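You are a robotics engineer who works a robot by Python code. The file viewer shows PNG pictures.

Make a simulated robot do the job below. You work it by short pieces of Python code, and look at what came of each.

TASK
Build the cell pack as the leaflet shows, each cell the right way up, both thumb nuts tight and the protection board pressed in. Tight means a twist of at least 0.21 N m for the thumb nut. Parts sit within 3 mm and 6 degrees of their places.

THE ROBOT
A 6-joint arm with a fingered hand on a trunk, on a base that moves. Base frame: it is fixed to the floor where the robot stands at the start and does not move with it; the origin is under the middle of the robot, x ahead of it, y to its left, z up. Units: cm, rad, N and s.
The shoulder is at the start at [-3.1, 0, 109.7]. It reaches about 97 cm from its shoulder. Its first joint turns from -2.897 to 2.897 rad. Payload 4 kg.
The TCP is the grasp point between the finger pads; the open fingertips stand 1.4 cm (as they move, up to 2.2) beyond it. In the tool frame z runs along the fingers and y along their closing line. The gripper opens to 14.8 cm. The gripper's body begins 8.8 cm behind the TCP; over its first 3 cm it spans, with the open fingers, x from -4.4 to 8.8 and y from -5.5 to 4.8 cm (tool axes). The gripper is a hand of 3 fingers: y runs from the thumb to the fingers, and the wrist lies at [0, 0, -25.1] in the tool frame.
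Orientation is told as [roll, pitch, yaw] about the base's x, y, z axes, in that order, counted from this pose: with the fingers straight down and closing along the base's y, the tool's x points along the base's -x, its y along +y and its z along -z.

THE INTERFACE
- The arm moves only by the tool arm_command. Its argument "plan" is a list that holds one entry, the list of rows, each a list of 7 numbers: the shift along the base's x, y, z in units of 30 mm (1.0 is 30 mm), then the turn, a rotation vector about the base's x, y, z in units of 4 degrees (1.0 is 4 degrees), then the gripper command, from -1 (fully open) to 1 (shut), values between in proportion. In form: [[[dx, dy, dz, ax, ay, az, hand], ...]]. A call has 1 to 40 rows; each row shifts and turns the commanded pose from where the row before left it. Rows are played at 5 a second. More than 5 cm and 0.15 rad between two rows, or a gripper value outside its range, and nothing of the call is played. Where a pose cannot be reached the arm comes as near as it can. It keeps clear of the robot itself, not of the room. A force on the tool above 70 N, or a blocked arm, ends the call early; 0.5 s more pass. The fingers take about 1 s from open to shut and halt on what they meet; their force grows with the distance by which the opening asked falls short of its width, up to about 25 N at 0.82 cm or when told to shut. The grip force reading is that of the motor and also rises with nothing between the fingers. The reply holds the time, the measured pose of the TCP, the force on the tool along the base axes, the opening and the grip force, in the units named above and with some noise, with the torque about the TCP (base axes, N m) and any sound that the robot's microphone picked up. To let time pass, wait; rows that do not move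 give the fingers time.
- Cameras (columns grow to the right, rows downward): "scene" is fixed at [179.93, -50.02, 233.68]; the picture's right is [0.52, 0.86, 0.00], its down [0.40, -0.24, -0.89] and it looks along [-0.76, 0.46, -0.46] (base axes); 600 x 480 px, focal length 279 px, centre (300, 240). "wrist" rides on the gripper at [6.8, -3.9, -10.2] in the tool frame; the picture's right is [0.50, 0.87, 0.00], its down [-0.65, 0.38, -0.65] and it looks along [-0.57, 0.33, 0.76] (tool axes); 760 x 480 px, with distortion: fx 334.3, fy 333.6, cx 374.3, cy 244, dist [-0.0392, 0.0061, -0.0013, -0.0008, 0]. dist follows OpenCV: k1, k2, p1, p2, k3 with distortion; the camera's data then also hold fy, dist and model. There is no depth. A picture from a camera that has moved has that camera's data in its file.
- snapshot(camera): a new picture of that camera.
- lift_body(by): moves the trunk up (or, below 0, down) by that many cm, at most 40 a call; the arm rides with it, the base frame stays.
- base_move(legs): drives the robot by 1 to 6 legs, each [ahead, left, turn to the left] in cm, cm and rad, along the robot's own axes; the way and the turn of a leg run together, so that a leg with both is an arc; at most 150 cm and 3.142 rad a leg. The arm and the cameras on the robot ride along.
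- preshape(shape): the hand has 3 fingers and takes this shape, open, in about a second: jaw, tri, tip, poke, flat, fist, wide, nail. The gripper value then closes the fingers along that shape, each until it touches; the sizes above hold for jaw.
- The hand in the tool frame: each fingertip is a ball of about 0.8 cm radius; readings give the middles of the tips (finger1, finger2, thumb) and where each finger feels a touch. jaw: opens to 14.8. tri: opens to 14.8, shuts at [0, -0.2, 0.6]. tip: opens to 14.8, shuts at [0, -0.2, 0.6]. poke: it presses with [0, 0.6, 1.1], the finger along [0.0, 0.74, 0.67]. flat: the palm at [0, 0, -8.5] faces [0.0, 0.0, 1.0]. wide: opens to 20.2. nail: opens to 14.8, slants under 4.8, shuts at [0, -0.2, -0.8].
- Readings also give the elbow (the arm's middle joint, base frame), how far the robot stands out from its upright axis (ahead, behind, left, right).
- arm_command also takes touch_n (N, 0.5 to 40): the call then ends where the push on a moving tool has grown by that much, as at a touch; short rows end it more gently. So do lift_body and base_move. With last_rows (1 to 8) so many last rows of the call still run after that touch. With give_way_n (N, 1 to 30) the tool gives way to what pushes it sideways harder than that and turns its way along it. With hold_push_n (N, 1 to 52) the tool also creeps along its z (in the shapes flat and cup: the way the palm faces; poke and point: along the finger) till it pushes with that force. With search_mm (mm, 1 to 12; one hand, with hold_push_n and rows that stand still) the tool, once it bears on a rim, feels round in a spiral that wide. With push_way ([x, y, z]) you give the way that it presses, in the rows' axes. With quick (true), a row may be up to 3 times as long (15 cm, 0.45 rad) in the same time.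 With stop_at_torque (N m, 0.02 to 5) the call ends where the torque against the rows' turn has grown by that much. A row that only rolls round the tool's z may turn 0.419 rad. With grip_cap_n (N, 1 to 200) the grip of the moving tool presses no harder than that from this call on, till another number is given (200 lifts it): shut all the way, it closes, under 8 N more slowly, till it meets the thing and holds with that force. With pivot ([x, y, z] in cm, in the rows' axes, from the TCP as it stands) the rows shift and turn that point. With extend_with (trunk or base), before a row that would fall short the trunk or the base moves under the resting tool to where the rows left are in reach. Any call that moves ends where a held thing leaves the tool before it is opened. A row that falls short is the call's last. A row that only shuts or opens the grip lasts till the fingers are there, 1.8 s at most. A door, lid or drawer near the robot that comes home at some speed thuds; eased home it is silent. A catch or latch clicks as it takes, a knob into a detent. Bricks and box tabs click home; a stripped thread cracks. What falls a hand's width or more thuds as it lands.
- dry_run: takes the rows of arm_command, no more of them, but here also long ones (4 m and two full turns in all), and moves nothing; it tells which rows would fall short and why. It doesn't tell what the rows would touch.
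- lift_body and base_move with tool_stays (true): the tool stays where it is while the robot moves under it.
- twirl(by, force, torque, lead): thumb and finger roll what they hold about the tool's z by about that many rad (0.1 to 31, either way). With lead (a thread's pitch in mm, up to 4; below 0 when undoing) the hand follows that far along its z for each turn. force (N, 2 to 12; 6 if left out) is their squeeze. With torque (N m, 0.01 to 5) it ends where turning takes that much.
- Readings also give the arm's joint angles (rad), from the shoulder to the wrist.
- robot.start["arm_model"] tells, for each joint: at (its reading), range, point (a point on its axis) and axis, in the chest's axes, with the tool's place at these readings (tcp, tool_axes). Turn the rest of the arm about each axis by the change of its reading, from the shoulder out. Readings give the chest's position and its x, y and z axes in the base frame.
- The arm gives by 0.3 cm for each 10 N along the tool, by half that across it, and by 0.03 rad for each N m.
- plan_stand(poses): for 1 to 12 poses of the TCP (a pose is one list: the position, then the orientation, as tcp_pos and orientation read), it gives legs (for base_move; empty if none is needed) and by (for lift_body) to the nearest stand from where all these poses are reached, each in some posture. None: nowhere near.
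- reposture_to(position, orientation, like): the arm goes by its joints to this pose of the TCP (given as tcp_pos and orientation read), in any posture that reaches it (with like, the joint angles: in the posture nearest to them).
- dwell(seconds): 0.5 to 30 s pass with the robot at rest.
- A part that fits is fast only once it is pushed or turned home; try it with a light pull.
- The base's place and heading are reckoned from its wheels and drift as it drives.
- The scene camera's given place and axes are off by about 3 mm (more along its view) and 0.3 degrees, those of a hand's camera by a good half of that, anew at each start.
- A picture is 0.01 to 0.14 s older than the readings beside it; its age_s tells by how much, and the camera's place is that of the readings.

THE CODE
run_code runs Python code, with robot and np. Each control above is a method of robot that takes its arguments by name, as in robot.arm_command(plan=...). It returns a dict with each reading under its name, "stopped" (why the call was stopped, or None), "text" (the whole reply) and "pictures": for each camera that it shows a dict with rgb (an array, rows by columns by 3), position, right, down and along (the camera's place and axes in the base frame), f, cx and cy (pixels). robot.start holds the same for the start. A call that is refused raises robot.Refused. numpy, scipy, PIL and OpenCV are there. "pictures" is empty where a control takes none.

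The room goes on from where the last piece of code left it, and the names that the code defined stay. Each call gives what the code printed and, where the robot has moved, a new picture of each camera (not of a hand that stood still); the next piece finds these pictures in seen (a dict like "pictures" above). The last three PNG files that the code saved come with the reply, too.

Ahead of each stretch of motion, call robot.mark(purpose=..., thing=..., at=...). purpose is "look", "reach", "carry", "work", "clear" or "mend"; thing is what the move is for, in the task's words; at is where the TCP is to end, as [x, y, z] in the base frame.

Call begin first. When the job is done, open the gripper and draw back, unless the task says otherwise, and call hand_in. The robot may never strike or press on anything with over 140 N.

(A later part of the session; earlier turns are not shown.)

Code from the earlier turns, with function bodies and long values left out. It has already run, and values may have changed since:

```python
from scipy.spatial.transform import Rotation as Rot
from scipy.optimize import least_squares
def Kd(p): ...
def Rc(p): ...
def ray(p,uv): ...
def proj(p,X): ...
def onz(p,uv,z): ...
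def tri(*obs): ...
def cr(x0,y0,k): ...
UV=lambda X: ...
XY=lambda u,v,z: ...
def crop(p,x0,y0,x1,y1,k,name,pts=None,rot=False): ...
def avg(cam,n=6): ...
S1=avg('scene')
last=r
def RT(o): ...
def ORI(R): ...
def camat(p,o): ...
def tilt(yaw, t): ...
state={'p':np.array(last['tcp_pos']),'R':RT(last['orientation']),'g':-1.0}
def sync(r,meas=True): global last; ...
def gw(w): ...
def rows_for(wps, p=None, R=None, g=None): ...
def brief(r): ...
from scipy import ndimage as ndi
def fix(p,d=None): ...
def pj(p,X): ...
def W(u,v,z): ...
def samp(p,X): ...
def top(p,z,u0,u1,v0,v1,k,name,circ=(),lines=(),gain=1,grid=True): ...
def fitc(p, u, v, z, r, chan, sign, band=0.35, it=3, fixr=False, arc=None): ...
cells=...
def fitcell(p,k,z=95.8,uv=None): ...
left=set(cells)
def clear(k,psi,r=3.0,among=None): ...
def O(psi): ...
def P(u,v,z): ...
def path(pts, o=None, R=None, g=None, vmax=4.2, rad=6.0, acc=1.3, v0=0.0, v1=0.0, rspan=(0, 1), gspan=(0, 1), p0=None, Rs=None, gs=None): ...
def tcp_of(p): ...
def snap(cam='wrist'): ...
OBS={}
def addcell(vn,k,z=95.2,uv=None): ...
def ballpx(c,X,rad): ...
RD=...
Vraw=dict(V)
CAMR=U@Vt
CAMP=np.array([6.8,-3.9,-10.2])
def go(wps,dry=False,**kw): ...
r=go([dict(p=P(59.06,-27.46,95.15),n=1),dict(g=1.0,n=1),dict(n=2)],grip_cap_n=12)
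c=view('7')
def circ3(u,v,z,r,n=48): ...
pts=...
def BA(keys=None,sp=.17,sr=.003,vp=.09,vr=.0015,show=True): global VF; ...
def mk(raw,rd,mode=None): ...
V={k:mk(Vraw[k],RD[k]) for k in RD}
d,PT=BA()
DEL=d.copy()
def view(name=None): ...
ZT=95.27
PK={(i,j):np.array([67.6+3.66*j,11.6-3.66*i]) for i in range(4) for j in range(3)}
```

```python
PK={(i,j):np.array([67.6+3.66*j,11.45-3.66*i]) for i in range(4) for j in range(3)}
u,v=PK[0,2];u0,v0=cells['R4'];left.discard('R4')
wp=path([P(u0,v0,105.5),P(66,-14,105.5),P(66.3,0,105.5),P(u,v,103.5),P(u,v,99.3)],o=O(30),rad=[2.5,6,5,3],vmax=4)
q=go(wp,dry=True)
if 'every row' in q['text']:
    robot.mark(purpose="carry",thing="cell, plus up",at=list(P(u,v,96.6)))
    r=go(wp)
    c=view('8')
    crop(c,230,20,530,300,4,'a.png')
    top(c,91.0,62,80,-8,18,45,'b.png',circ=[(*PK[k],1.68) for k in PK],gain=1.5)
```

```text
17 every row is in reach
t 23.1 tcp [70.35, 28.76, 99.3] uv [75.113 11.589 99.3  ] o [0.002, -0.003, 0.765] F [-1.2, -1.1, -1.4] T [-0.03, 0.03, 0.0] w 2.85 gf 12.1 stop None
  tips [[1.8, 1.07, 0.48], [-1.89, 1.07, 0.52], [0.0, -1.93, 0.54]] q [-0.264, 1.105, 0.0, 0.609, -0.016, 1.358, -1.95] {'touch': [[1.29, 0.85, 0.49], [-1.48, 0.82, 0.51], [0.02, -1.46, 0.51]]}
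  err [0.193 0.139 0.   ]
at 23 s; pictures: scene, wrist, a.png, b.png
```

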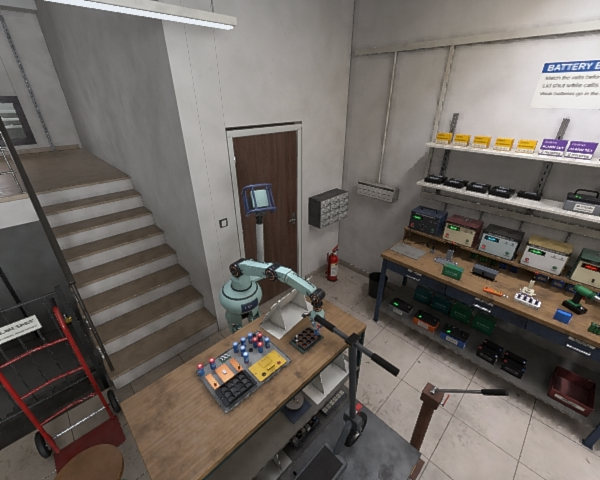

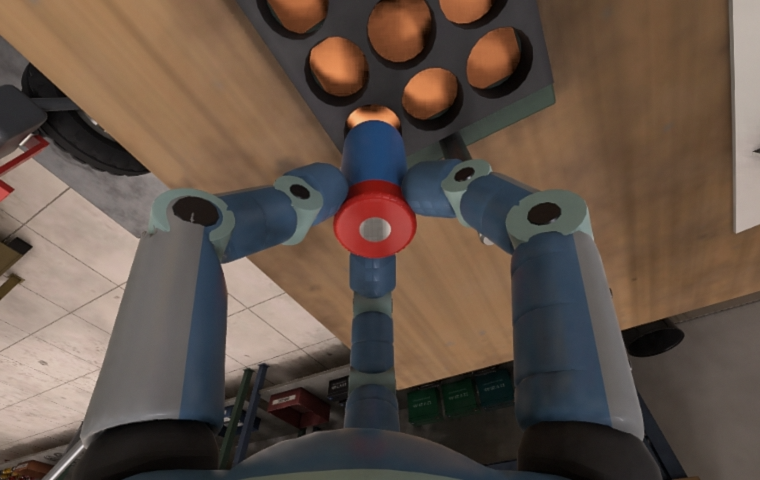

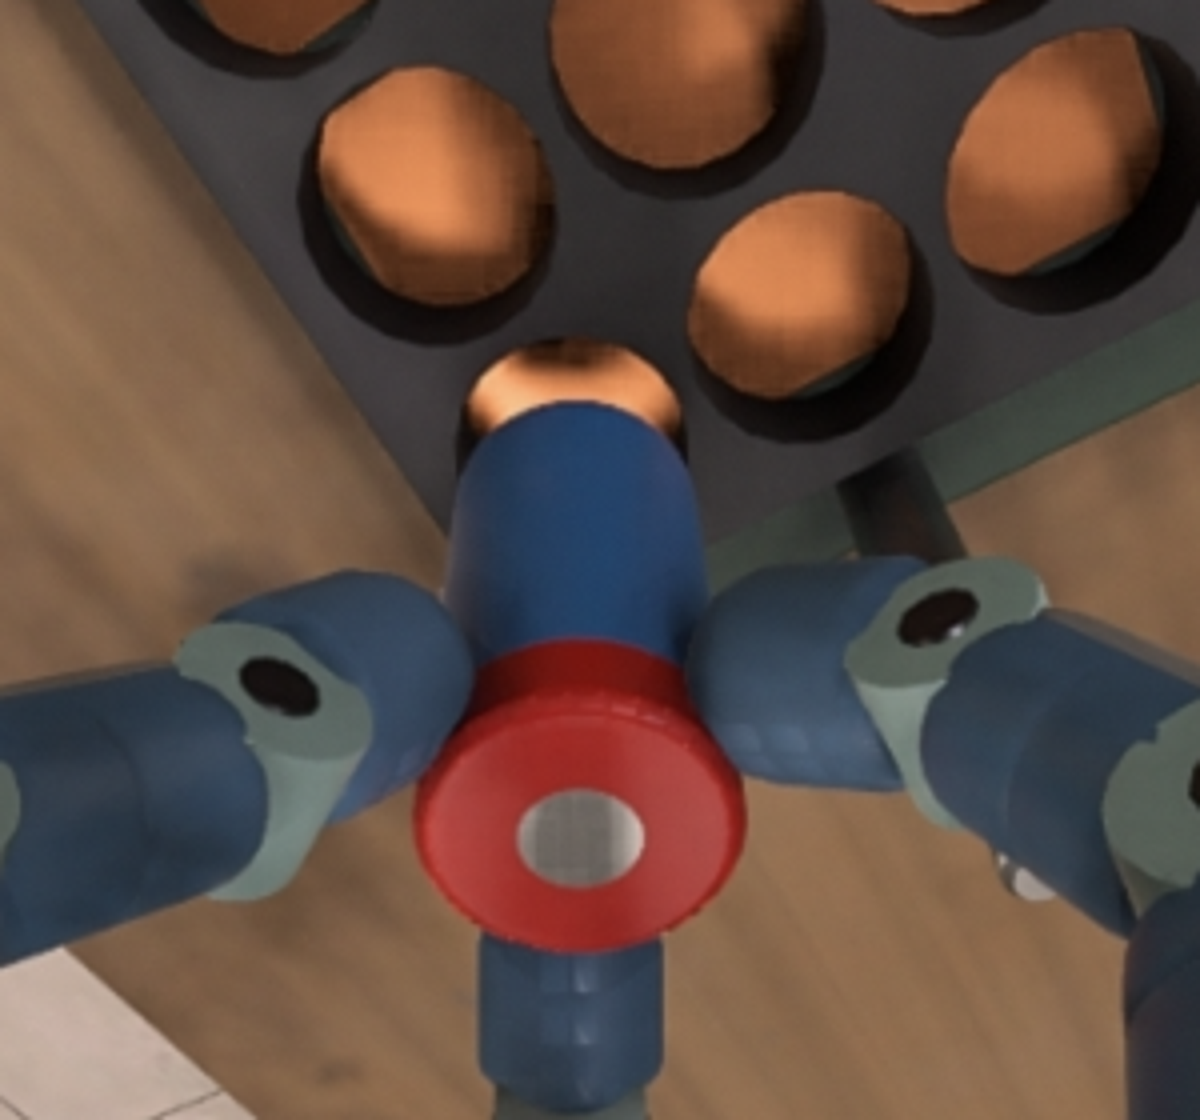

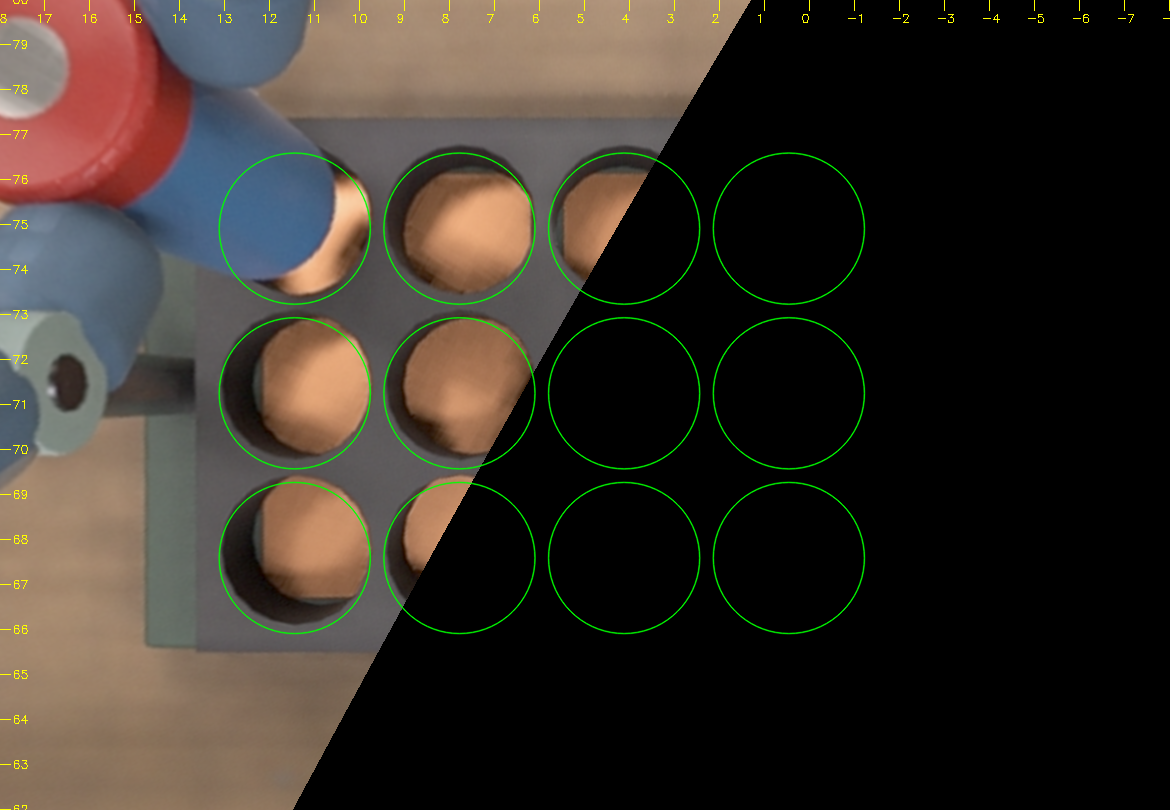

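```python
def edges(p,u,v,z,r,band,A,chan=None,sign=1):
    rs=np.linspace(r-band,r+band,33)
    X=W(u+np.cos(A)[:,None]*rs,v+np.sin(A)[:,None]*rs,z);q=pj(p,X)
    ins=(q[...,0].min(1)>2)&(q[...,0].max(1)<757)&(q[...,1].min(1)>2)&(q[...,1].max(1)<477)
    I=samp(p,X);G=ndi.gaussian_filter1d(I,1.5,axis=1,order=1,mode='nearest')
    G=np.linalg.norm(G,axis=2) if chan is None else -sign*(G@np.array(chan,float))
    j0=G.argmax(1);j=np.clip(j0,1,31);i=np.arange(len(A));a,b,c=G[i,j-1],G[i,j],G[i,j+1]
    re=rs[j]+(rs[1]-rs[0])*np.clip(.5*(a-c)/(a-2*b+c-1e-9),-1,1)
    ok=ins&(j0>1)&(j0<31)&(b/(rs[1]-rs[0])>60)
    return np.c_[u+np.cos(A)*re,v+np.sin(A)*re][ok]
def fitgrid(c,keys,z=91.0,off=(0,0),pitch=None,rp=1.64,ang=0.,show=True):
    p=fix(c);x=np.array([off[0],off[1],ang,3.66 if pitch is None else pitch,rp]);A=np.linspace(0,2*np.pi,60,endpoint=False)
    def cen(x,k):
        a=np.array([k[1]-1,1.5-k[0]])*x[3];return PC+x[:2]+np.array([a[0]-x[2]*a[1],a[1]+x[2]*a[0]])
    for band in (.3,.18,.12):
        E={k:edges(p,*cen(x,k),z,x[4],band,A) for k in keys}
        s=least_squares(lambda x:np.concatenate([np.linalg.norm(E[k]-cen(x,k),axis=1)-x[4] for k in keys]+[[(x[2]-ang)*2]]),x,loss='cauchy',f_scale=.02);x=s.x
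    if show: print('grid',x,'n',len(s.fun),'med',np.median(abs(s.fun)))
    return x,{k:cen(x,k) for k in PK}
PC=np.array([71.26,5.96])
x,G=fitgrid(c,[(0,0),(0,1),(0,2),(1,0),(1,1),(1,2),(2,2)],off=(.2,0))
for k in [(0,0),(0,1),(1,1),(1,2)]:
    E=edges(fix(c),*G[k],91,x[4],.12,np.linspace(0,2*np.pi,60));s=least_squares(lambda y:np.linalg.norm(E-y[:2],axis=1)-y[2],[*G[k],1.64],loss='cauchy',f_scale=.02);print(k,s.x,G[k])
# calibrate cell model on the standing cell (views 5, 6)
def camaz(p,u,v):
    d=UV(p['position'])[:2]-[u,v];return np.arctan2(d[1],d[0])
def arcfit(p,u,v,z,r,a0,half,chan=None,sign=1,fixr=True):
    A=a0+np.radians(np.linspace(-half,half,41))
    for band in (.35,.2,.12):
        E=edges(p,u,v,z,r,band,A,chan,sign)
        s=least_squares(lambda y:np.linalg.norm(E-y[:2],axis=1)-(r if fixr else y[2]),[u,v,r],loss='cauchy',f_scale=.02);u,v=s.x[:2]
        if not fixr: r=s.x[2]
    return np.array([u,v,r,len(E),np.median(abs(s.fun))])
for vn,k in (('5','R4'),('6','R4'),('5','B2'),('6','B2'),('5','B3')):
    p=VF[vn];u,v=cells[k];a0=camaz(p,u,v)
    print(vn,k,np.array(cells[k]),np.degrees(a0).round(),*[arcfit(p,u,v,ZT-L,1.6,a0,75) for L in (6.8,6.9,7.0)])
```

```text
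grid [ 0.191 -0.029  0.001  3.669  1.647] n 320 med 0.009602033864517523
(0, 0) [67.773 11.429  1.646] [67.776 11.431]
(0, 1) [71.447 11.429  1.645] [71.445 11.435]
(1, 1) [71.444  7.778  1.641] [71.449  7.765]
(1, 2) [75.124  7.774  1.645] [75.118  7.769]
5 R4 [ 59.121 -27.295] -119.0 [ 59.105 -27.292   1.6    41.      0.007] [ 59.117 -27.268   1.6    41.      0.007] [ 59.129 -27.245   1.6    41.      0.006]
6 R4 [ 59.121 -27.295] -121.0 [ 59.112 -27.269   1.6    34.      0.014] [ 59.127 -27.239   1.6    33.      0.012] [ 59.14  -27.2     1.6    33.      0.014]
5 B2 [ 46.736 -21.323] -57.0 [ 46.76  -21.324   1.6    41.      0.01 ] [ 46.723 -21.277   1.6    41.      0.009] [ 46.69  -21.229   1.6    41.      0.009]
6 B2 [ 46.736 -21.323] -56.0 [ 46.775 -21.346   1.6    41.      0.006] [ 46.729 -21.283   1.6    41.      0.007] [ 46.682 -21.22    1.6    41.      0.006]
5 B3 [ 46.732 -26.729] -42.0 [ 46.684 -26.82    1.6    23.      0.031] [ 46.484 -26.434   1.6    25.      0.004] [ 46.668 -26.683   1.6    23.      0.01 ]
at 23 s; pictures: none, as the robot has not moved
```

```python
def toprim(p,u,v,z):
    a0=camaz(p,u,v);A=a0+np.radians(np.r_[np.linspace(95,150,20),np.linspace(210,265,20)])
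    r=1.58
    for band in (.3,.15,.1):
        E=edges(p,u,v,z,r,band,A)
        s=least_squares(lambda y:np.linalg.norm(E-[u,v],axis=1)-y[0],[r],loss='cauchy',f_scale=.02);r=s.x[0]
    return r
def disc(p,kind,u,v,z):
    A=np.linspace(0,2*np.pi,60,endpoint=False);r=.61 if kind=='R' else 1.0
    for band in ((.45,.3,.15,.1) if kind=='R' else (.45,.3,.15,.1)):
        E=edges(p,u,v,z,r,band,A,(-.3,1,1) if kind=='R' else (1,0,-.6),1)
        s=least_squares(lambda y:np.linalg.norm(E-y[:2],axis=1)-y[2],[u,v,r],loss='cauchy',f_scale=.03);u,v,r=s.x
    return u,v,r
for vn,k in (('5','R4'),('6','R4'),('5','R3'),('6','R3'),('5','B6'),('6','B6'),('5','B2')):
    p=VF[vn];f=disc(p,k[0],*cells[k],ZT);print(vn,k,np.array(f),toprim(p,f[0],f[1],ZT))
p=fix(c);tp,Rt_=tcp_of(p);tp=UV(tp);print('tcp',tp)
for z in (99.3,99.45,99.6):
    f=disc(p,'R',tp[0],tp[1],z);b=arcfit(p,f[0],f[1],z-6.8,1.6,camaz(p,f[0],f[1]),75)
    print(z,np.array(f),toprim(p,f[0],f[1],z),b,'pocket',G[0,2])
p=VF['7'];tp=UV(tcp_of(p)[0]);f=disc(p,'R',tp[0],tp[1],ZT);print(tp,np.array(f),toprim(p,f[0],f[1],ZT),arcfit(p,f[0],f[1],ZT-6.8,1.6,camaz(p,f[0],f[1]),75))
```

```text
5 R4 [ 59.12  -27.275   0.607] 1.5689769801453701
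6 R4 [ 59.132 -27.281   0.607] 1.5085486398274617
5 R3 [ 57.555 -21.306   0.61 ] 1.5523323547992784
6 R3 [ 57.568 -21.307   0.606] 1.502141609908495
5 B6 [ 57.543 -32.121   1.001] 1.5753784111049287
6 B6 [ 57.556 -32.122   1.   ] 1.5580478804332516
5 B2 [ 46.729 -21.291   1.001] 1.5261787192449499
tcp [75.129 11.621 99.282]
99.3 [75.209 11.821  0.615] 1.5386088527912154 [75.19  11.662  1.6   41.     0.008] pocket [75.114 11.439]
99.45 [75.15  11.717  0.606] 1.5158539447030193 [75.163 11.615  1.6   41.     0.007] pocket [75.114 11.439]
99.6 [75.091 11.613  0.597] 1.4931000278778686 [75.135 11.567  1.6   41.     0.007] pocket [75.114 11.439]
[ 59.064 -27.247  95.126] [ 59.083 -27.145   0.606] 1.5222384674563763 [ 59.079 -27.222   1.6    32.      0.014]
at 23 s; pictures: none, as the robot has not moved
```

```python
p0=state['p'].copy();p1=p0+P(-.05,-.18,-.8)
wp=[dict(p=p1,n=2),dict(p=p1+[0,0,-1.0],n=4),dict(p=p1+[0,0,-2.0],n=2),dict(p=p1+[0,0,-3.2],n=6)]
r=go(wp,touch_n=3)
print(r['text'].split('\n')[-3:])
c=view('9');crop(c,230,20,530,300,4,'a.png')
x,G=fitgrid(c,[(0,0),(0,1),(1,1),(1,2)],off=(.2,0))
```

```text
t 26.4 tcp [70.25, 28.6, 95.86] uv [74.978 11.457 95.86 ] o [0.0, -0.005, 0.765] F [0.5, -0.4, -0.3] T [-0.04, -0.07, -0.02] w 2.76 gf 11.8 stop stopped in row 14: the force on the tool changed by as much as was asked; the commanded pose now lies on the row's line, as far along as the tool got
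  tips [[1.8, 1.07, 0.48], [-1.89, 1.07, 0.52], [0.02, -1.98, 0.6]] q [-0.262, 1.126, 0.0, 0.665, -0.016, 1.279, -1.951] {'touch': [[1.3, 0.91, 0.49], [-1.4, 0.92, 0.47], [0.01, -1.44, 0.61]]}
  err [0. 0. 0.]
['chest axes: [[0.9906, 0.1181, -0.0693], [-0.1184, 0.993, 0.0001], [0.0688, 0.0081, 0.9976]]', 'stops so far: 1', "stopped in row 14: the force on the tool changed by as much as was asked; the commanded pose now lies on the row's line, as far along as the tool got"]
grid [ 0.151 -0.045  0.002  3.676  1.653] n 233 med 0.009233008106177554
at 26 s; pictures: scene, wrist, a.png
```

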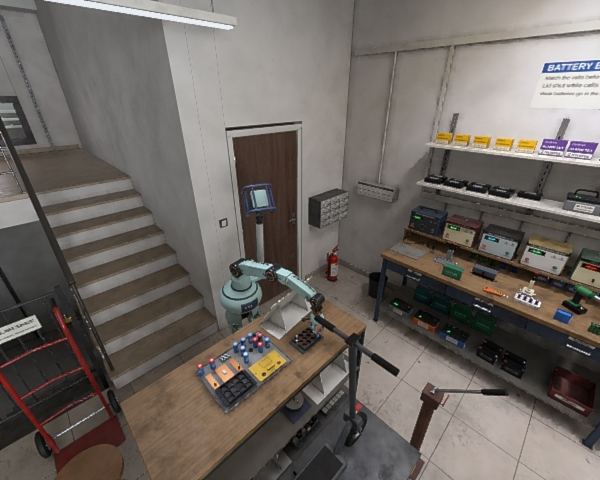

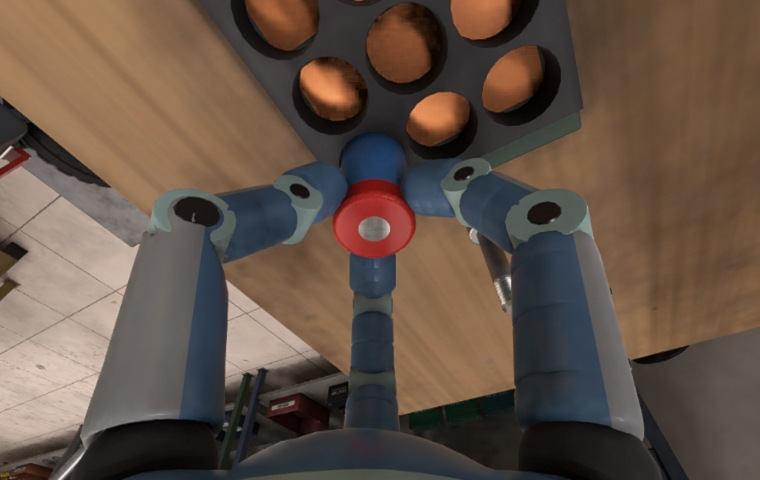

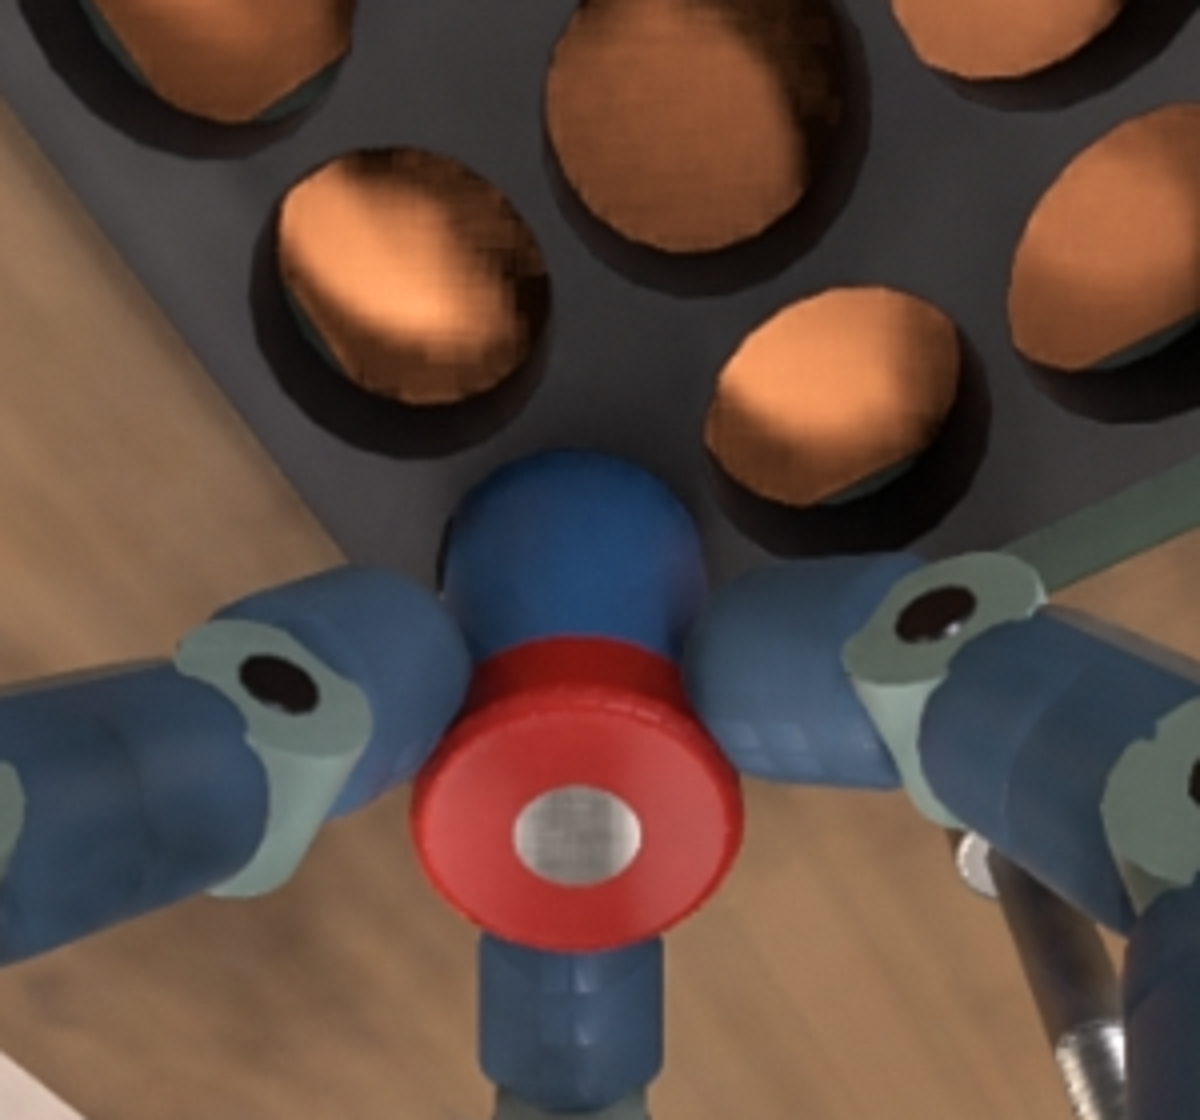

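```python
PC=PC+np.array([.12,-.04]);PK={(i,j):PC+3.67*np.array([j-1,1.5-i]) for i in range(4) for j in range(3)}
placed={(0,2)}
COFF=np.array([-.06,.06,0])
def best_psi(k,pref):
    a=np.arange(-45,56,5);s=[min(clear(k,x),.9)-.004*abs(x-pref) for x in a];x=a[int(np.argmax(s))];return float(x),clear(k,x)
def run(wp,**kw):
    rows,_=rows_for(wp);q=robot.dry_run(plan=[rows])
    assert 'every row' in q['text'],q['text']
    return go(wp,**kw)
def fetch(k,pref=15,wrel=4.0,zup=102.):
    psi,cl=best_psi(k,pref);print('fetch',k,psi,round(cl,2));assert cl>.35
    u,v=cells[k];cur=UV(state['p']);tg=P(u,v,ZT+1.9)-RT(O(psi))@COFF
    robot.mark(purpose="clear",thing="cell",at=list(P(cur[0],cur[1],zup)))
    go([dict(g=gw(wrel),n=1)],quiet=True)
    robot.mark(purpose="reach",thing="cell, plus up" if k[0]=='R' else "cell, minus up",at=list(P(u,v,ZT-.05)))
    pts=[P(cur[0],cur[1],zup+.8),P(66.5,min(-13,cur[1]-10),zup+.8)]
    if v<-40: pts.append(P(57,-36,zup+.8))
    elif u<55 and v>-22: pts.append(P(58,v-1.5,zup+.5))
    pts+=[np.r_[tg[:2],zup],tg]
    wp=path(pts,o=O(psi),g=gw(4.5),rad=[2.5]+[6]*(len(pts)-3)+[3.5],rspan=(.18,.92),gspan=(.2,.6),vmax=4.5,acc=1.5)
    r=run(wp);assert not r['stopped']
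    return psi
def aim(k):
    c=view();p=fix(c);tp,Rt_=tcp_of(p);f=disc(p,k[0],*cells[k],ZT)
    d=P(f[0],f[1],ZT-.05)-(tp+Rt_@COFF);print('aim',k,np.array(f),'prior',np.array(cells[k]),'d',UV(d))
    assert abs(f[2]-(.607 if k[0]=='R' else 1.0))<.035 and np.linalg.norm(d[:2])<.6
    return d
psi=fetch('R3',20);d=aim('R3')
```

```text
fetch R3 -10.0 1.02
  err [-0.034  0.029  0.   ]
t 30.6 tcp [60.69, -7.47, 97.09] uv [ 57.283 -21.396  97.09 ] o [0.002, -0.002, 0.052] F [0.8, -0.3, -0.9] T [0.01, -0.01, -0.01] w 4.39 gf 0.1 stop None
  tips [[2.64, 1.46, 0.63], [-2.66, 1.52, 0.6], [-0.02, -2.99, 0.66]] q [0.298, 0.679, 0.0, 1.534, 0.031, 0.862, -1.824] {}
  err [-0.202 -0.028 -0.08 ]
aim R3 [ 57.407 -21.657   1.03 ] prior [ 57.555 -21.319] d [-0.029 -0.299 -1.907]
Traceback (most recent call last):
  File "code37", line 29, in <module>
    psi=fetch('R3',20);d=aim('R3')
                         ~~~^^^^^^
  File "code37", line 27, in aim
    assert abs(f[2]-(.607 if k[0]=='R' else 1.0))<.035 and np.linalg.norm(d[:2])<.6
           ^^^^^^^^^^^^^^^^^^^^^^^^^^^^^^^^^^^^^^^^^^^^^^^^^^^^^^^^^^^^^^^^^^^^^^^^
AssertionError
at 31 s; pictures: scene, wrist
```

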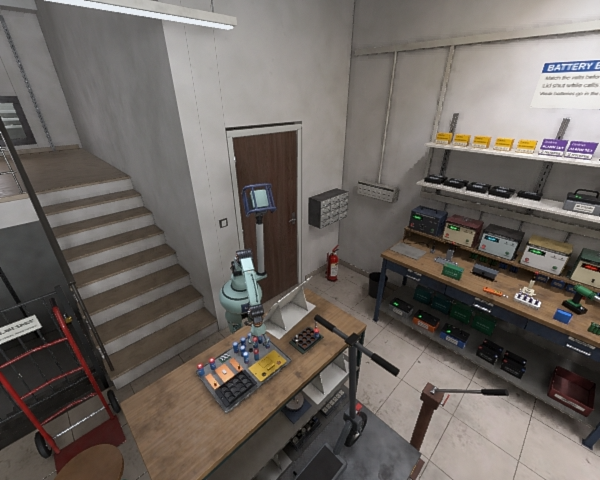

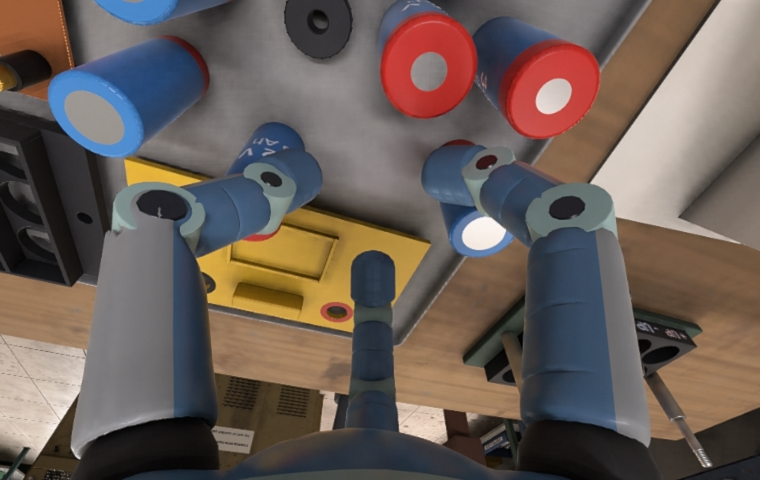

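```python
c=view('10');p=fix(c);pts=[]
for k in ('R3','R4'):
    for z in (ZT,ZT-6.9): pts+=list(pj(p,circ3(*cells[k],z,1.6)))
crop(c,150,60,550,340,3,'a.png',pts)
crop(seen['scene'],215,320,325,400,12,'b.png');crop(S1,215,320,325,400,12,'c.png')
```

```text
at 31 s; pictures: a.png, b.png, c.png
```

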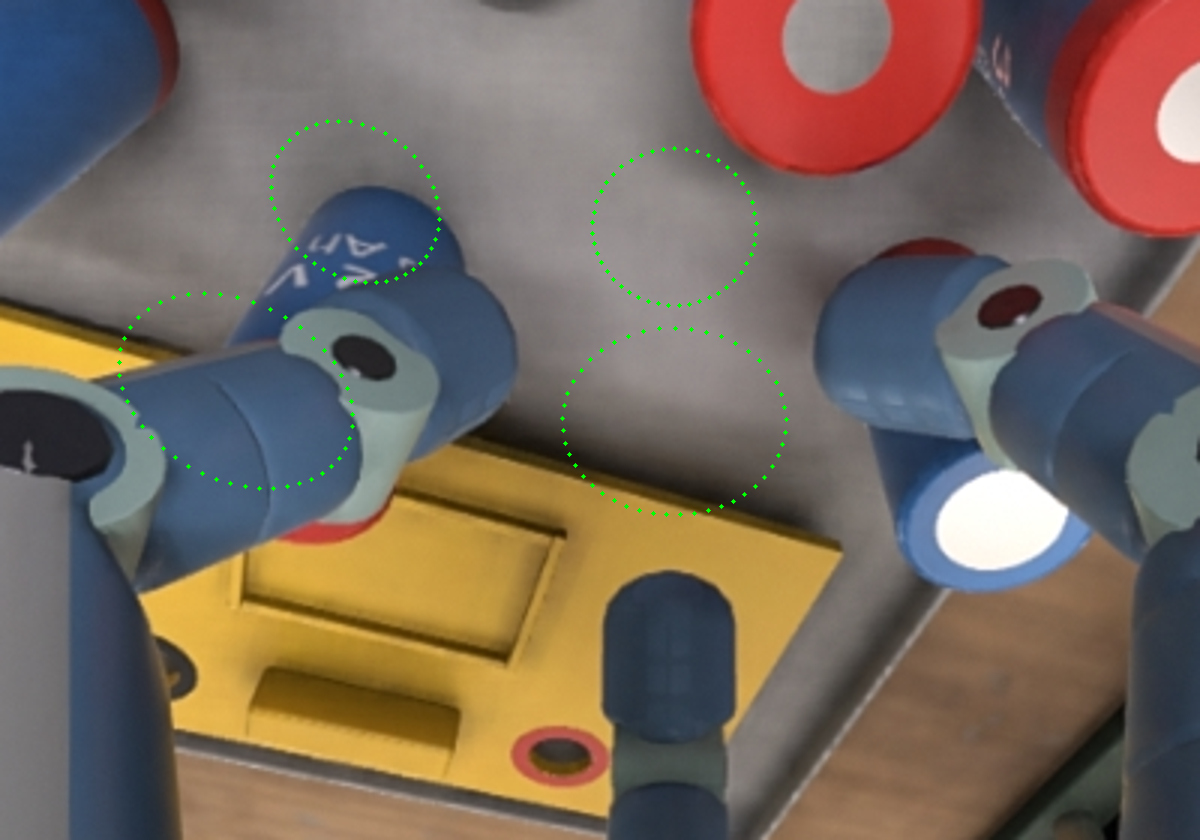

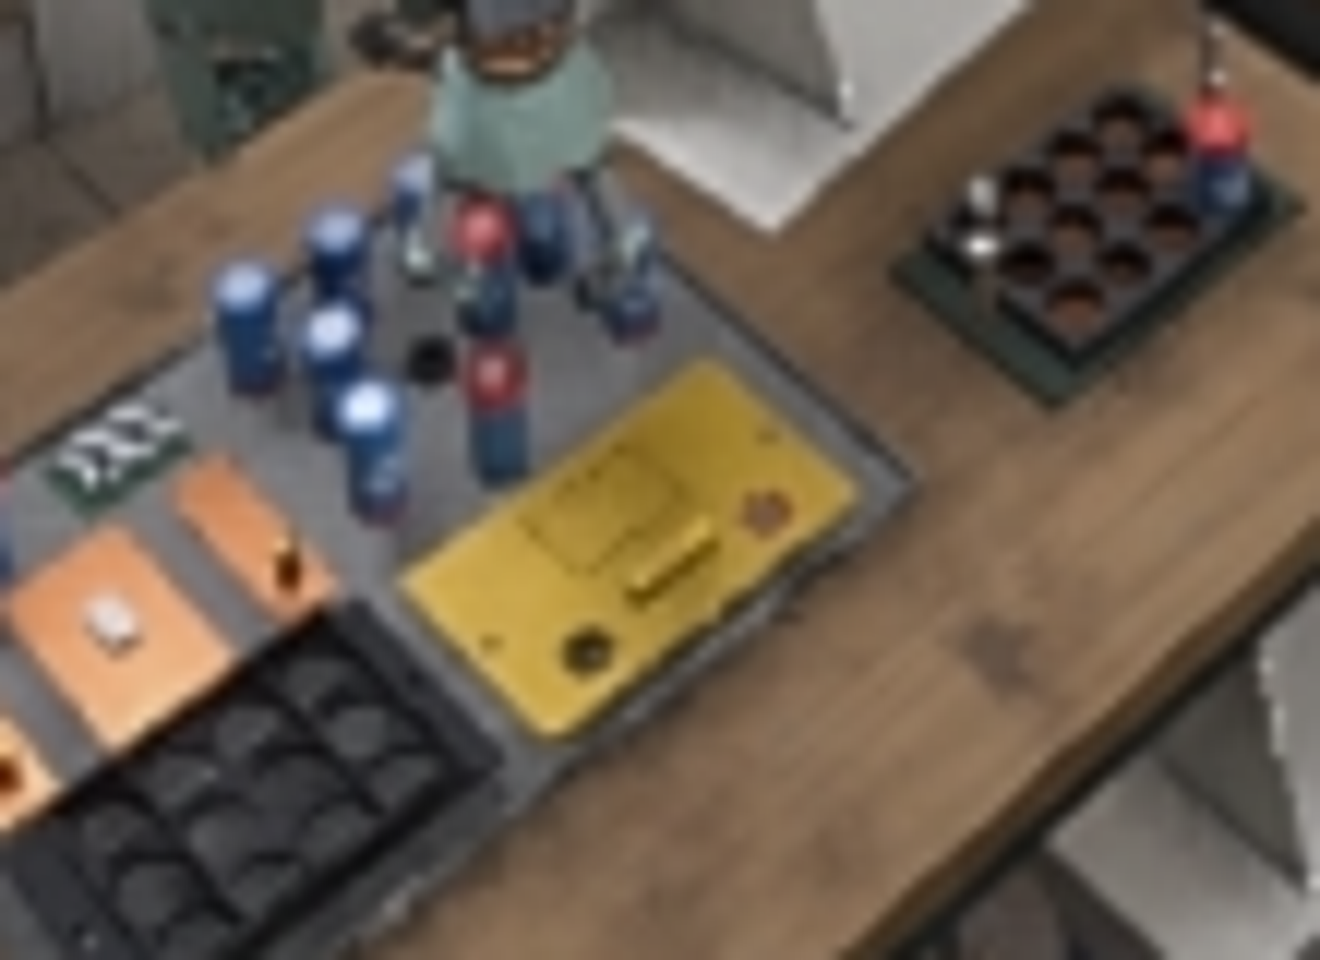

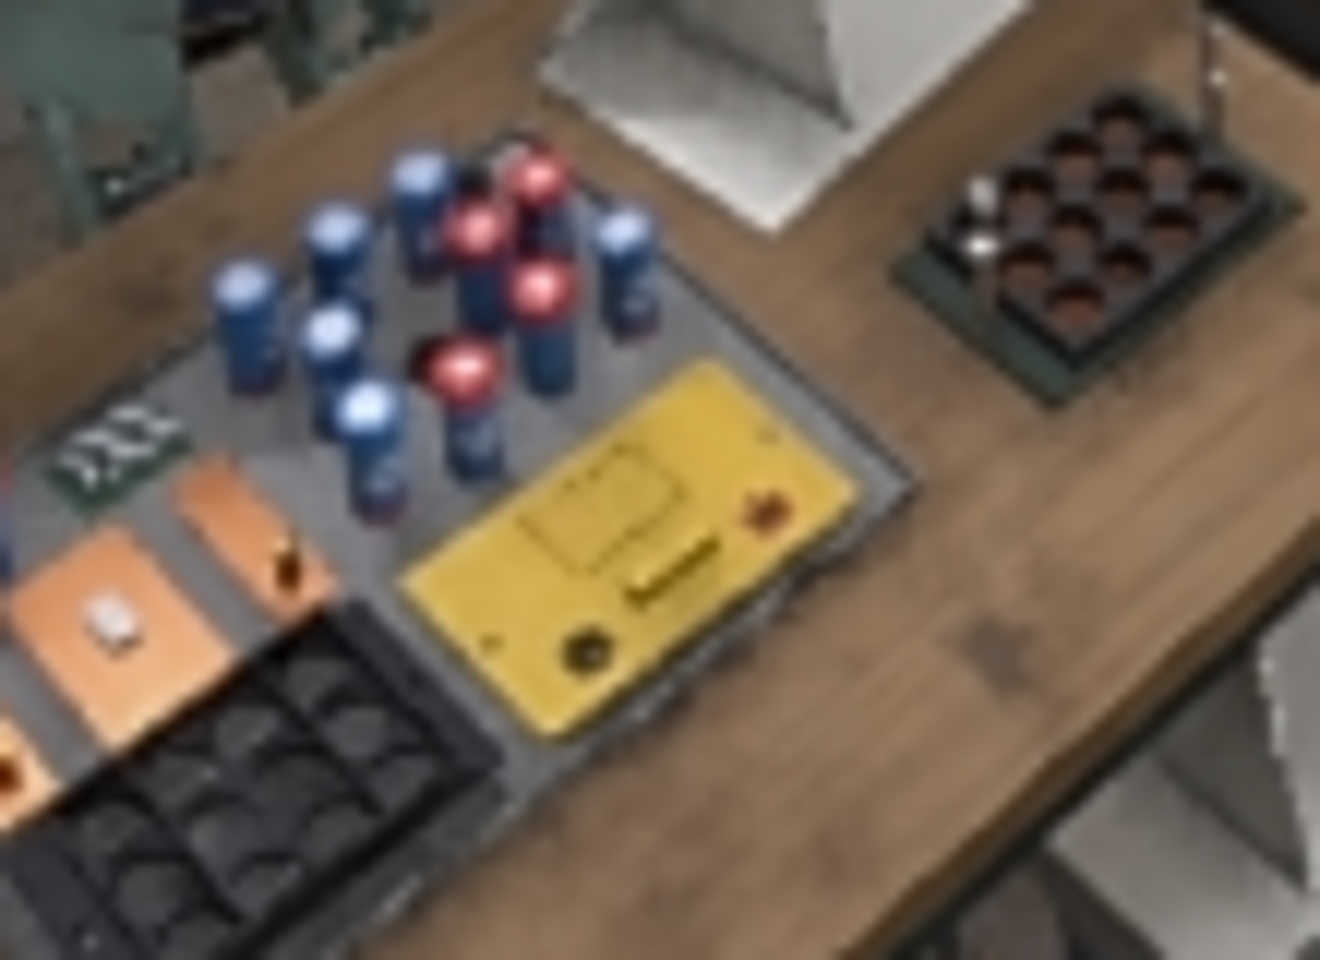

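```python
b=UV(onz(p,(150+372/3,60+187/3),ZT-6.8));a0=camaz(p,*b[:2]);g0=b[:2]-1.6*np.array([np.cos(a0),np.sin(a0)])
f=arcfit(p,*g0,ZT-6.8,1.6,a0,70);print(g0,f)
pts=[]
for z in (ZT,ZT-6.8): pts+=list(pj(p,circ3(*f[:2],z,1.6)))
crop(c,200,100,350,260,6,'a.png',pts)
for k in ('R1','R2','B6'): print(k,np.array(disc(p,k[0],*cells[k],ZT)),np.array(cells[k]))
Sn=seen['scene'];D=np.abs(Sn['rgb'].astype(float)/Sn['rgb'][380:420,150:200].mean()-S1['rgb']/S1['rgb'][380:420,150:200].mean()).mean(2)
crop({'rgb':np.clip(D*300,0,255).astype(np.uint8)},180,290,340,420,7,'b.png')
```

```text
[ 60.128 -27.526] [ 60.075 -27.761   1.6    34.      0.046]
R1 [ 51.273 -16.925   0.606] [ 51.303 -16.872]
R2 [ 52.058 -21.358   0.606] [ 52.111 -21.278]
B6 [ 57.48  -32.242   1.008] [ 57.544 -32.143]
at 31 s; pictures: a.png, b.png
```

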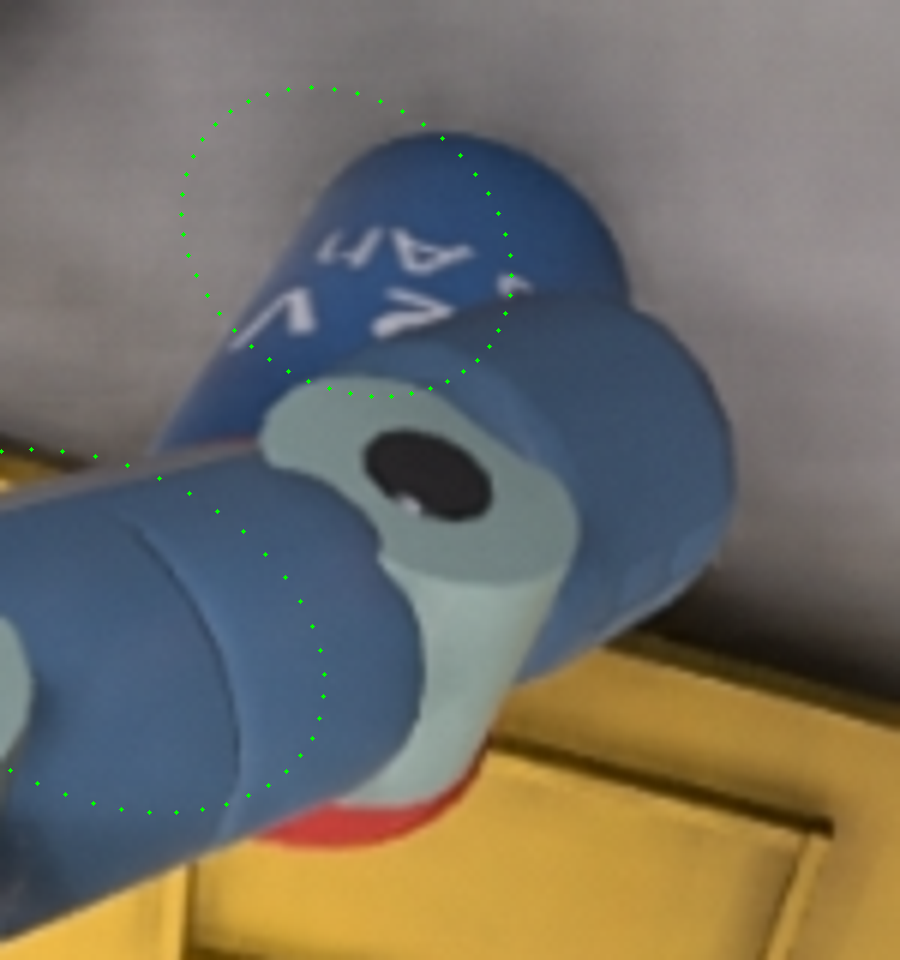

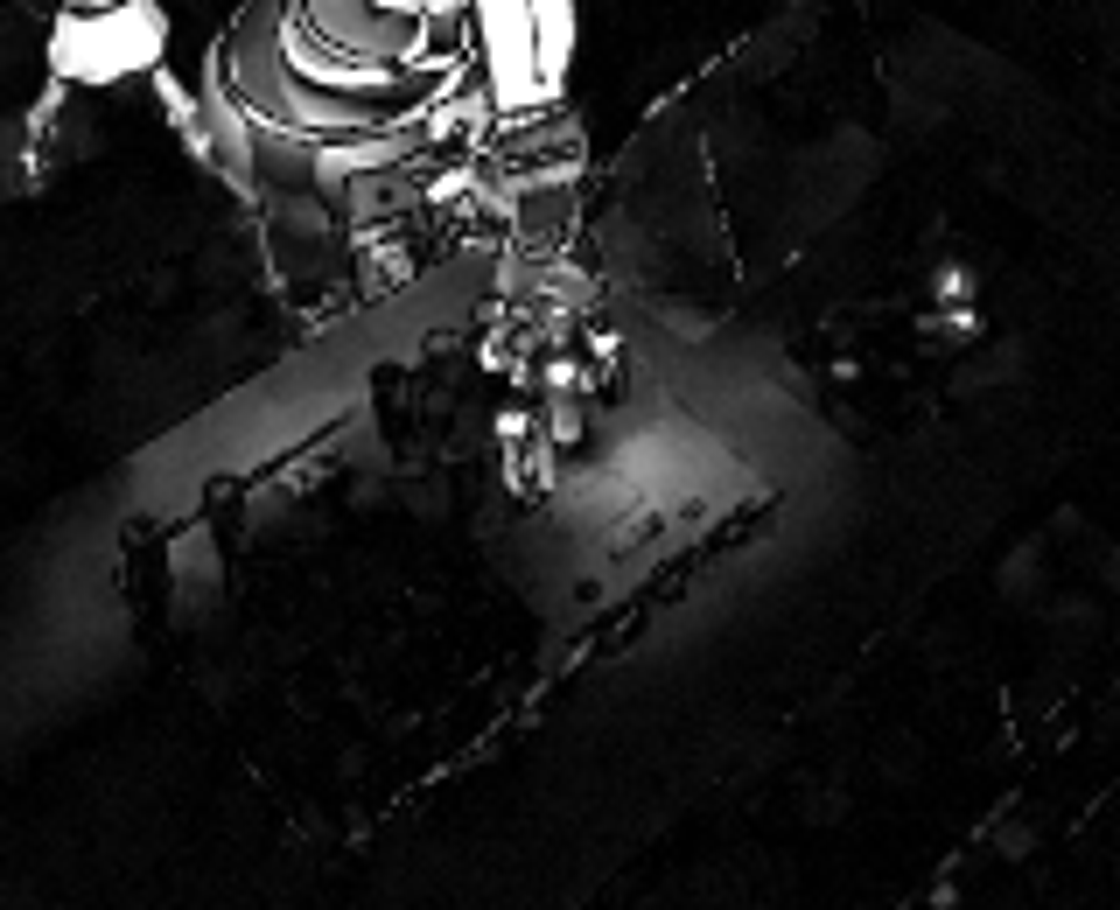

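```python
cc=cr(200,100,6)
E=np.array([UV(onz(p,cc(*q),ZT-6.8))[:2] for q in [(340,178),(400,140),(450,132),(520,150),(580,198),(622,270)]])
s=least_squares(lambda y:np.linalg.norm(E-y,axis=1)-1.6,E.mean(0)+[1,0]);print(s.x,s.fun)
f=arcfit(p,*s.x,ZT-6.8,1.6,camaz(p,*s.x),60);print(f)
pts=[]
for z in (ZT,ZT-6.8): pts+=list(pj(p,circ3(*f[:2],z,1.6)))
crop(c,200,100,350,260,6,'a.png',pts)
```

```text
[ 60.125 -26.548] [-0.031 -0.009  0.023  0.025 -0.018 -0.022]
[ 60.102 -26.545   1.6    41.      0.004]
at 31 s; pictures: a.png
```

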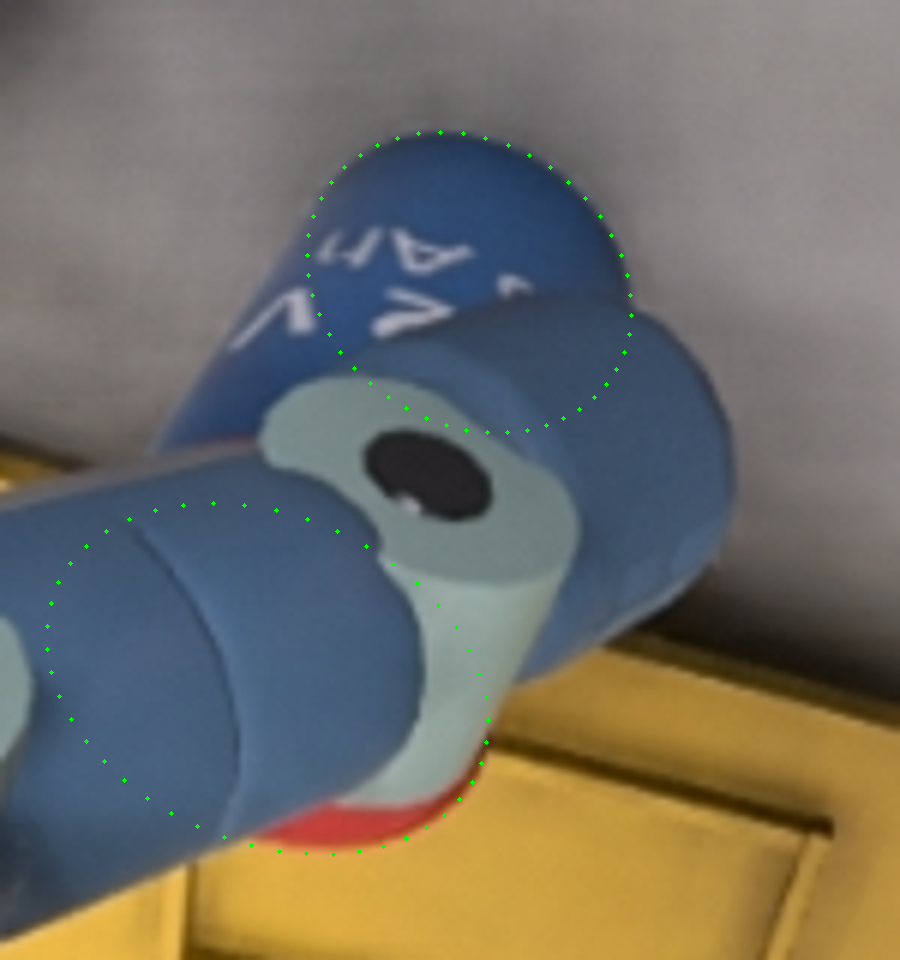

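```python
cells['R3']=(60.15,-26.5);k='R3';psi=20;print(clear(k,psi))
tg=P(*cells[k],ZT+1.9)-RT(O(psi))@COFF
robot.mark(purpose="reach",thing="cell, plus up",at=list(P(*cells[k],ZT-.05)))
r=run(path([(state['p']+tg)/2+[0,0,1.6],tg],o=O(psi),vmax=2.2,acc=1.2))
d=aim(k)
```

```text
1.9503267474483634
t 32.2 tcp [64.61, -11.68, 97.13] uv [ 60.115 -26.403  97.13 ] o [0.002, 0.0, 0.577] F [0.0, -0.4, 0.0] T [0.0, -0.02, 0.03] w 4.39 gf 0.1 stop None
  tips [[2.64, 1.46, 0.63], [-2.66, 1.52, 0.6], [-0.02, -2.99, 0.66]] q [0.356, 0.794, 0.0, 1.306, 0.033, 0.976, -2.402] {}
  err [ 0.     0.174 -0.04 ]
aim R3 [ 60.14  -26.361   0.607] prior [ 60.15 -26.5 ] d [-0.003 -0.031 -1.94 ]
at 32 s; pictures: scene, wrist
```

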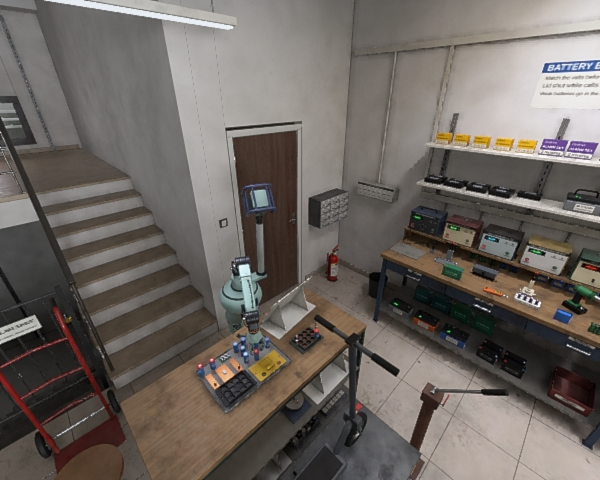

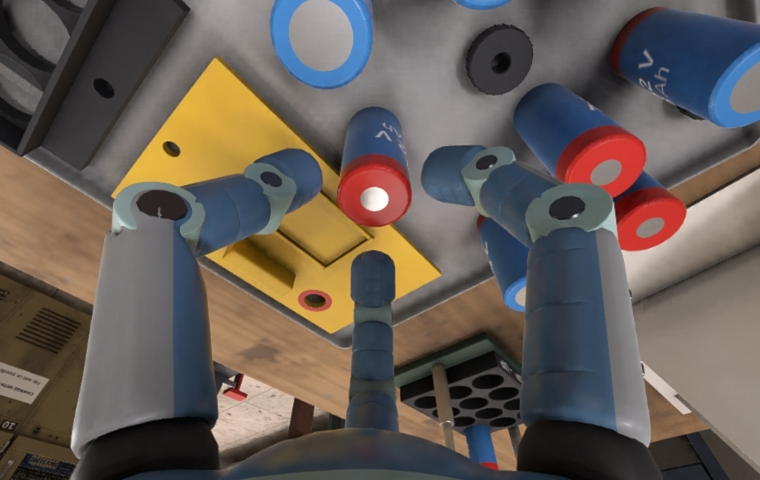

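```python
def nm(k): return "cell, plus up" if k[0]=='R' else "cell, minus up"
def grip(k,d):
    r=go([dict(p=state['p']+d*np.array([1,1,.6]),n=1),dict(p=state['p']+d,n=1),dict(n=1),dict(g=1.0,n=1),dict(n=1)],grip_cap_n=12)
    assert not r['stopped'] and 2.55<r['width']<3.3 and all(t is not None and len(t)==3 for t in r['touch']),r['text']
    left.discard(k)
def carry(k,pk,psi):
    u,v=PK[pk];cur=UV(state['p']);zc=105.
    tg=P(u-.08,v-.08,99.25)-RT(O(psi))@COFF
    pts=[P(cur[0],cur[1],zc+.6)]
    if cur[1]<-40: pts.append(P(57,-36,zc+.6))
    elif cur[0]<55 and cur[1]>-22: pts.append(P(58,cur[1]-1,zc+.6))
    pts+=[P(65.5,-13,zc+.3)]
    if pk[0]<3 or pk[1]>0: pts+=[P(66.3,min(-1.0,v-1.5),zc)]
    pts+=[P(u-.7,v-.5,zc-.3),tg]
    rad=[2.2]+[6]*(len(pts)-4)+[4,2.0]
    robot.mark(purpose="carry",thing=nm(k),at=list(P(u,v,96.5)))
    r=run(path(pts,o=O(psi),rad=rad[-(len(pts)-1):] if len(rad)>len(pts)-1 else rad,rspan=(.2,.85),vmax=4.2,acc=1.3));assert not r['stopped'] and r['width']>2.5
def held(p,kind):
    tp=UV(tcp_of(p)[0]);z=tp[2]+.1;f=disc(p,kind,tp[0],tp[1],z);r0=.607 if kind=='R' else 1.001
    cz=p['position'][2];z2=cz-(cz-z)*r0/f[2];z=.3*z+.7*z2
    f=disc(p,kind,f[0],f[1],z);b=arcfit(p,f[0],f[1],z-6.8,1.6,camaz(p,f[0],f[1]),72)
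    return np.array([f[0],f[1],z]),b,tp
def visible(p,pk):
    out=[]
    for k in PK:
        if k in placed: continue
        q=pj(p,W(*PK[k],91.))
        if 5<q[1]<150 and 200<q[0]<580: out.append(k)
    return out
def fitgrid2(p,keys,pk,z=91.0):
    x=np.array([0,0,0.]);A=np.linspace(0,2*np.pi,60,endpoint=False);a0=camaz(p,*PK[pk])
    cam=UV(p['position'])[:2]
    cen=lambda x,k:PK[k]+x[:2]+x[2]*(PK[k]-PK[pk])
    for band in (.35,.2,.12):
        E={k:edges(p,*cen(x,k),z,1.647*(1+x[2]),band,A if k!=pk else a0+np.radians(np.linspace(-70,70,40))) for k in keys}
        s=least_squares(lambda x:np.concatenate([np.linalg.norm(E[k]-cen(x,k),axis=1)-1.647*(1+x[2]) for k in keys]+[[x[2]*15]]),x,loss='cauchy',f_scale=.02);x=s.x
    ctr=cen(x,pk);ctr=cam+(ctr-cam)/(1+x[2]);zz=p['position'][2]-(p['position'][2]-z)/(1+x[2])
    return ctr,zz,len(s.fun),float(np.median(abs(s.fun)))
def measure(k,pk,save=True):
    c=view();p=fix(c);t,b,tp=held(p,k[0]);keys=visible(p,pk)
    if pk not in keys: keys.append(pk)
    ctr,zz,n,e=fitgrid2(p,keys,pk)
    print('held top',t,'bottom',b,'tcp',tp,'| pocket',ctr,round(zz,2),n,round(e,3),'prior',PK[pk],keys)
    if save: crop(c,250,30,510,280,4,'a.png',list(pj(p,circ3(*ctr,zz,1.647)))+list(pj(p,circ3(*b[:2],t[2]-6.8,1.6))))
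    assert b[3]>25 and b[4]<.03 and e<.03 and n>25 and np.linalg.norm(ctr-PK[pk])<.45
    dd=ctr-b[:2];print(' corr',dd,'gap',t[2]-7-zz);assert np.linalg.norm(dd)<.6
    return dd,t[2]-7-zz
grip(k,d);carry(k,(0,1),20);dd,gap=measure(k,(0,1))
```

```text
t 34.3 tcp [64.68, -11.76, 95.2] uv [ 60.164 -26.497  95.2  ] o [0.001, -0.001, 0.575] F [0.2, -0.6, 0.0] T [0.03, -0.03, 0.01] w 2.83 gf 12.3 stop None
  tips [[1.77, 0.96, 0.45], [-1.93, 1.25, 0.46], [-0.08, -1.98, 0.57]] q [0.358, 0.82, 0.0, 1.316, 0.033, 0.941, -2.402] {'touch': [[1.36, 0.74, 0.51], [-1.61, 0.83, 0.58], [-0.06, -1.59, 0.55]]}
  err [ 0.053  0.111 -0.03 ]
t 38.0 tcp [66.73, 27.69, 99.11] uv [71.343 11.391 99.11 ] o [-0.001, -0.003, 0.582] F [0.5, 0.0, -1.8] T [0.0, 0.02, 0.02] w 2.79 gf 12.6 stop None
  tips [[1.77, 0.96, 0.45], [-1.93, 1.25, 0.46], [-0.08, -1.98, 0.57]] q [-0.271, 0.929, 0.0, 0.969, -0.021, 1.178, -1.756] {'touch': [[1.32, 0.69, 0.48], [-1.53, 0.83, 0.45], [-0.11, -1.49, 0.53]]}
  err [ 0.079  0.123 -0.14 ]
held top [71.473 11.407 99.269] bottom [71.43  11.337  1.6   41.     0.005] tcp [71.323 11.324 99.193] | pocket [71.402 11.375] 90.98 367 0.01 prior [71.38  11.425] [(0, 0), (0, 1), (1, 0), (1, 1), (1, 2), (2, 1), (2, 2)]
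 corr [-0.028  0.038] gap 1.289230945020094
at 38 s; pictures: scene, wrist, a.png
```

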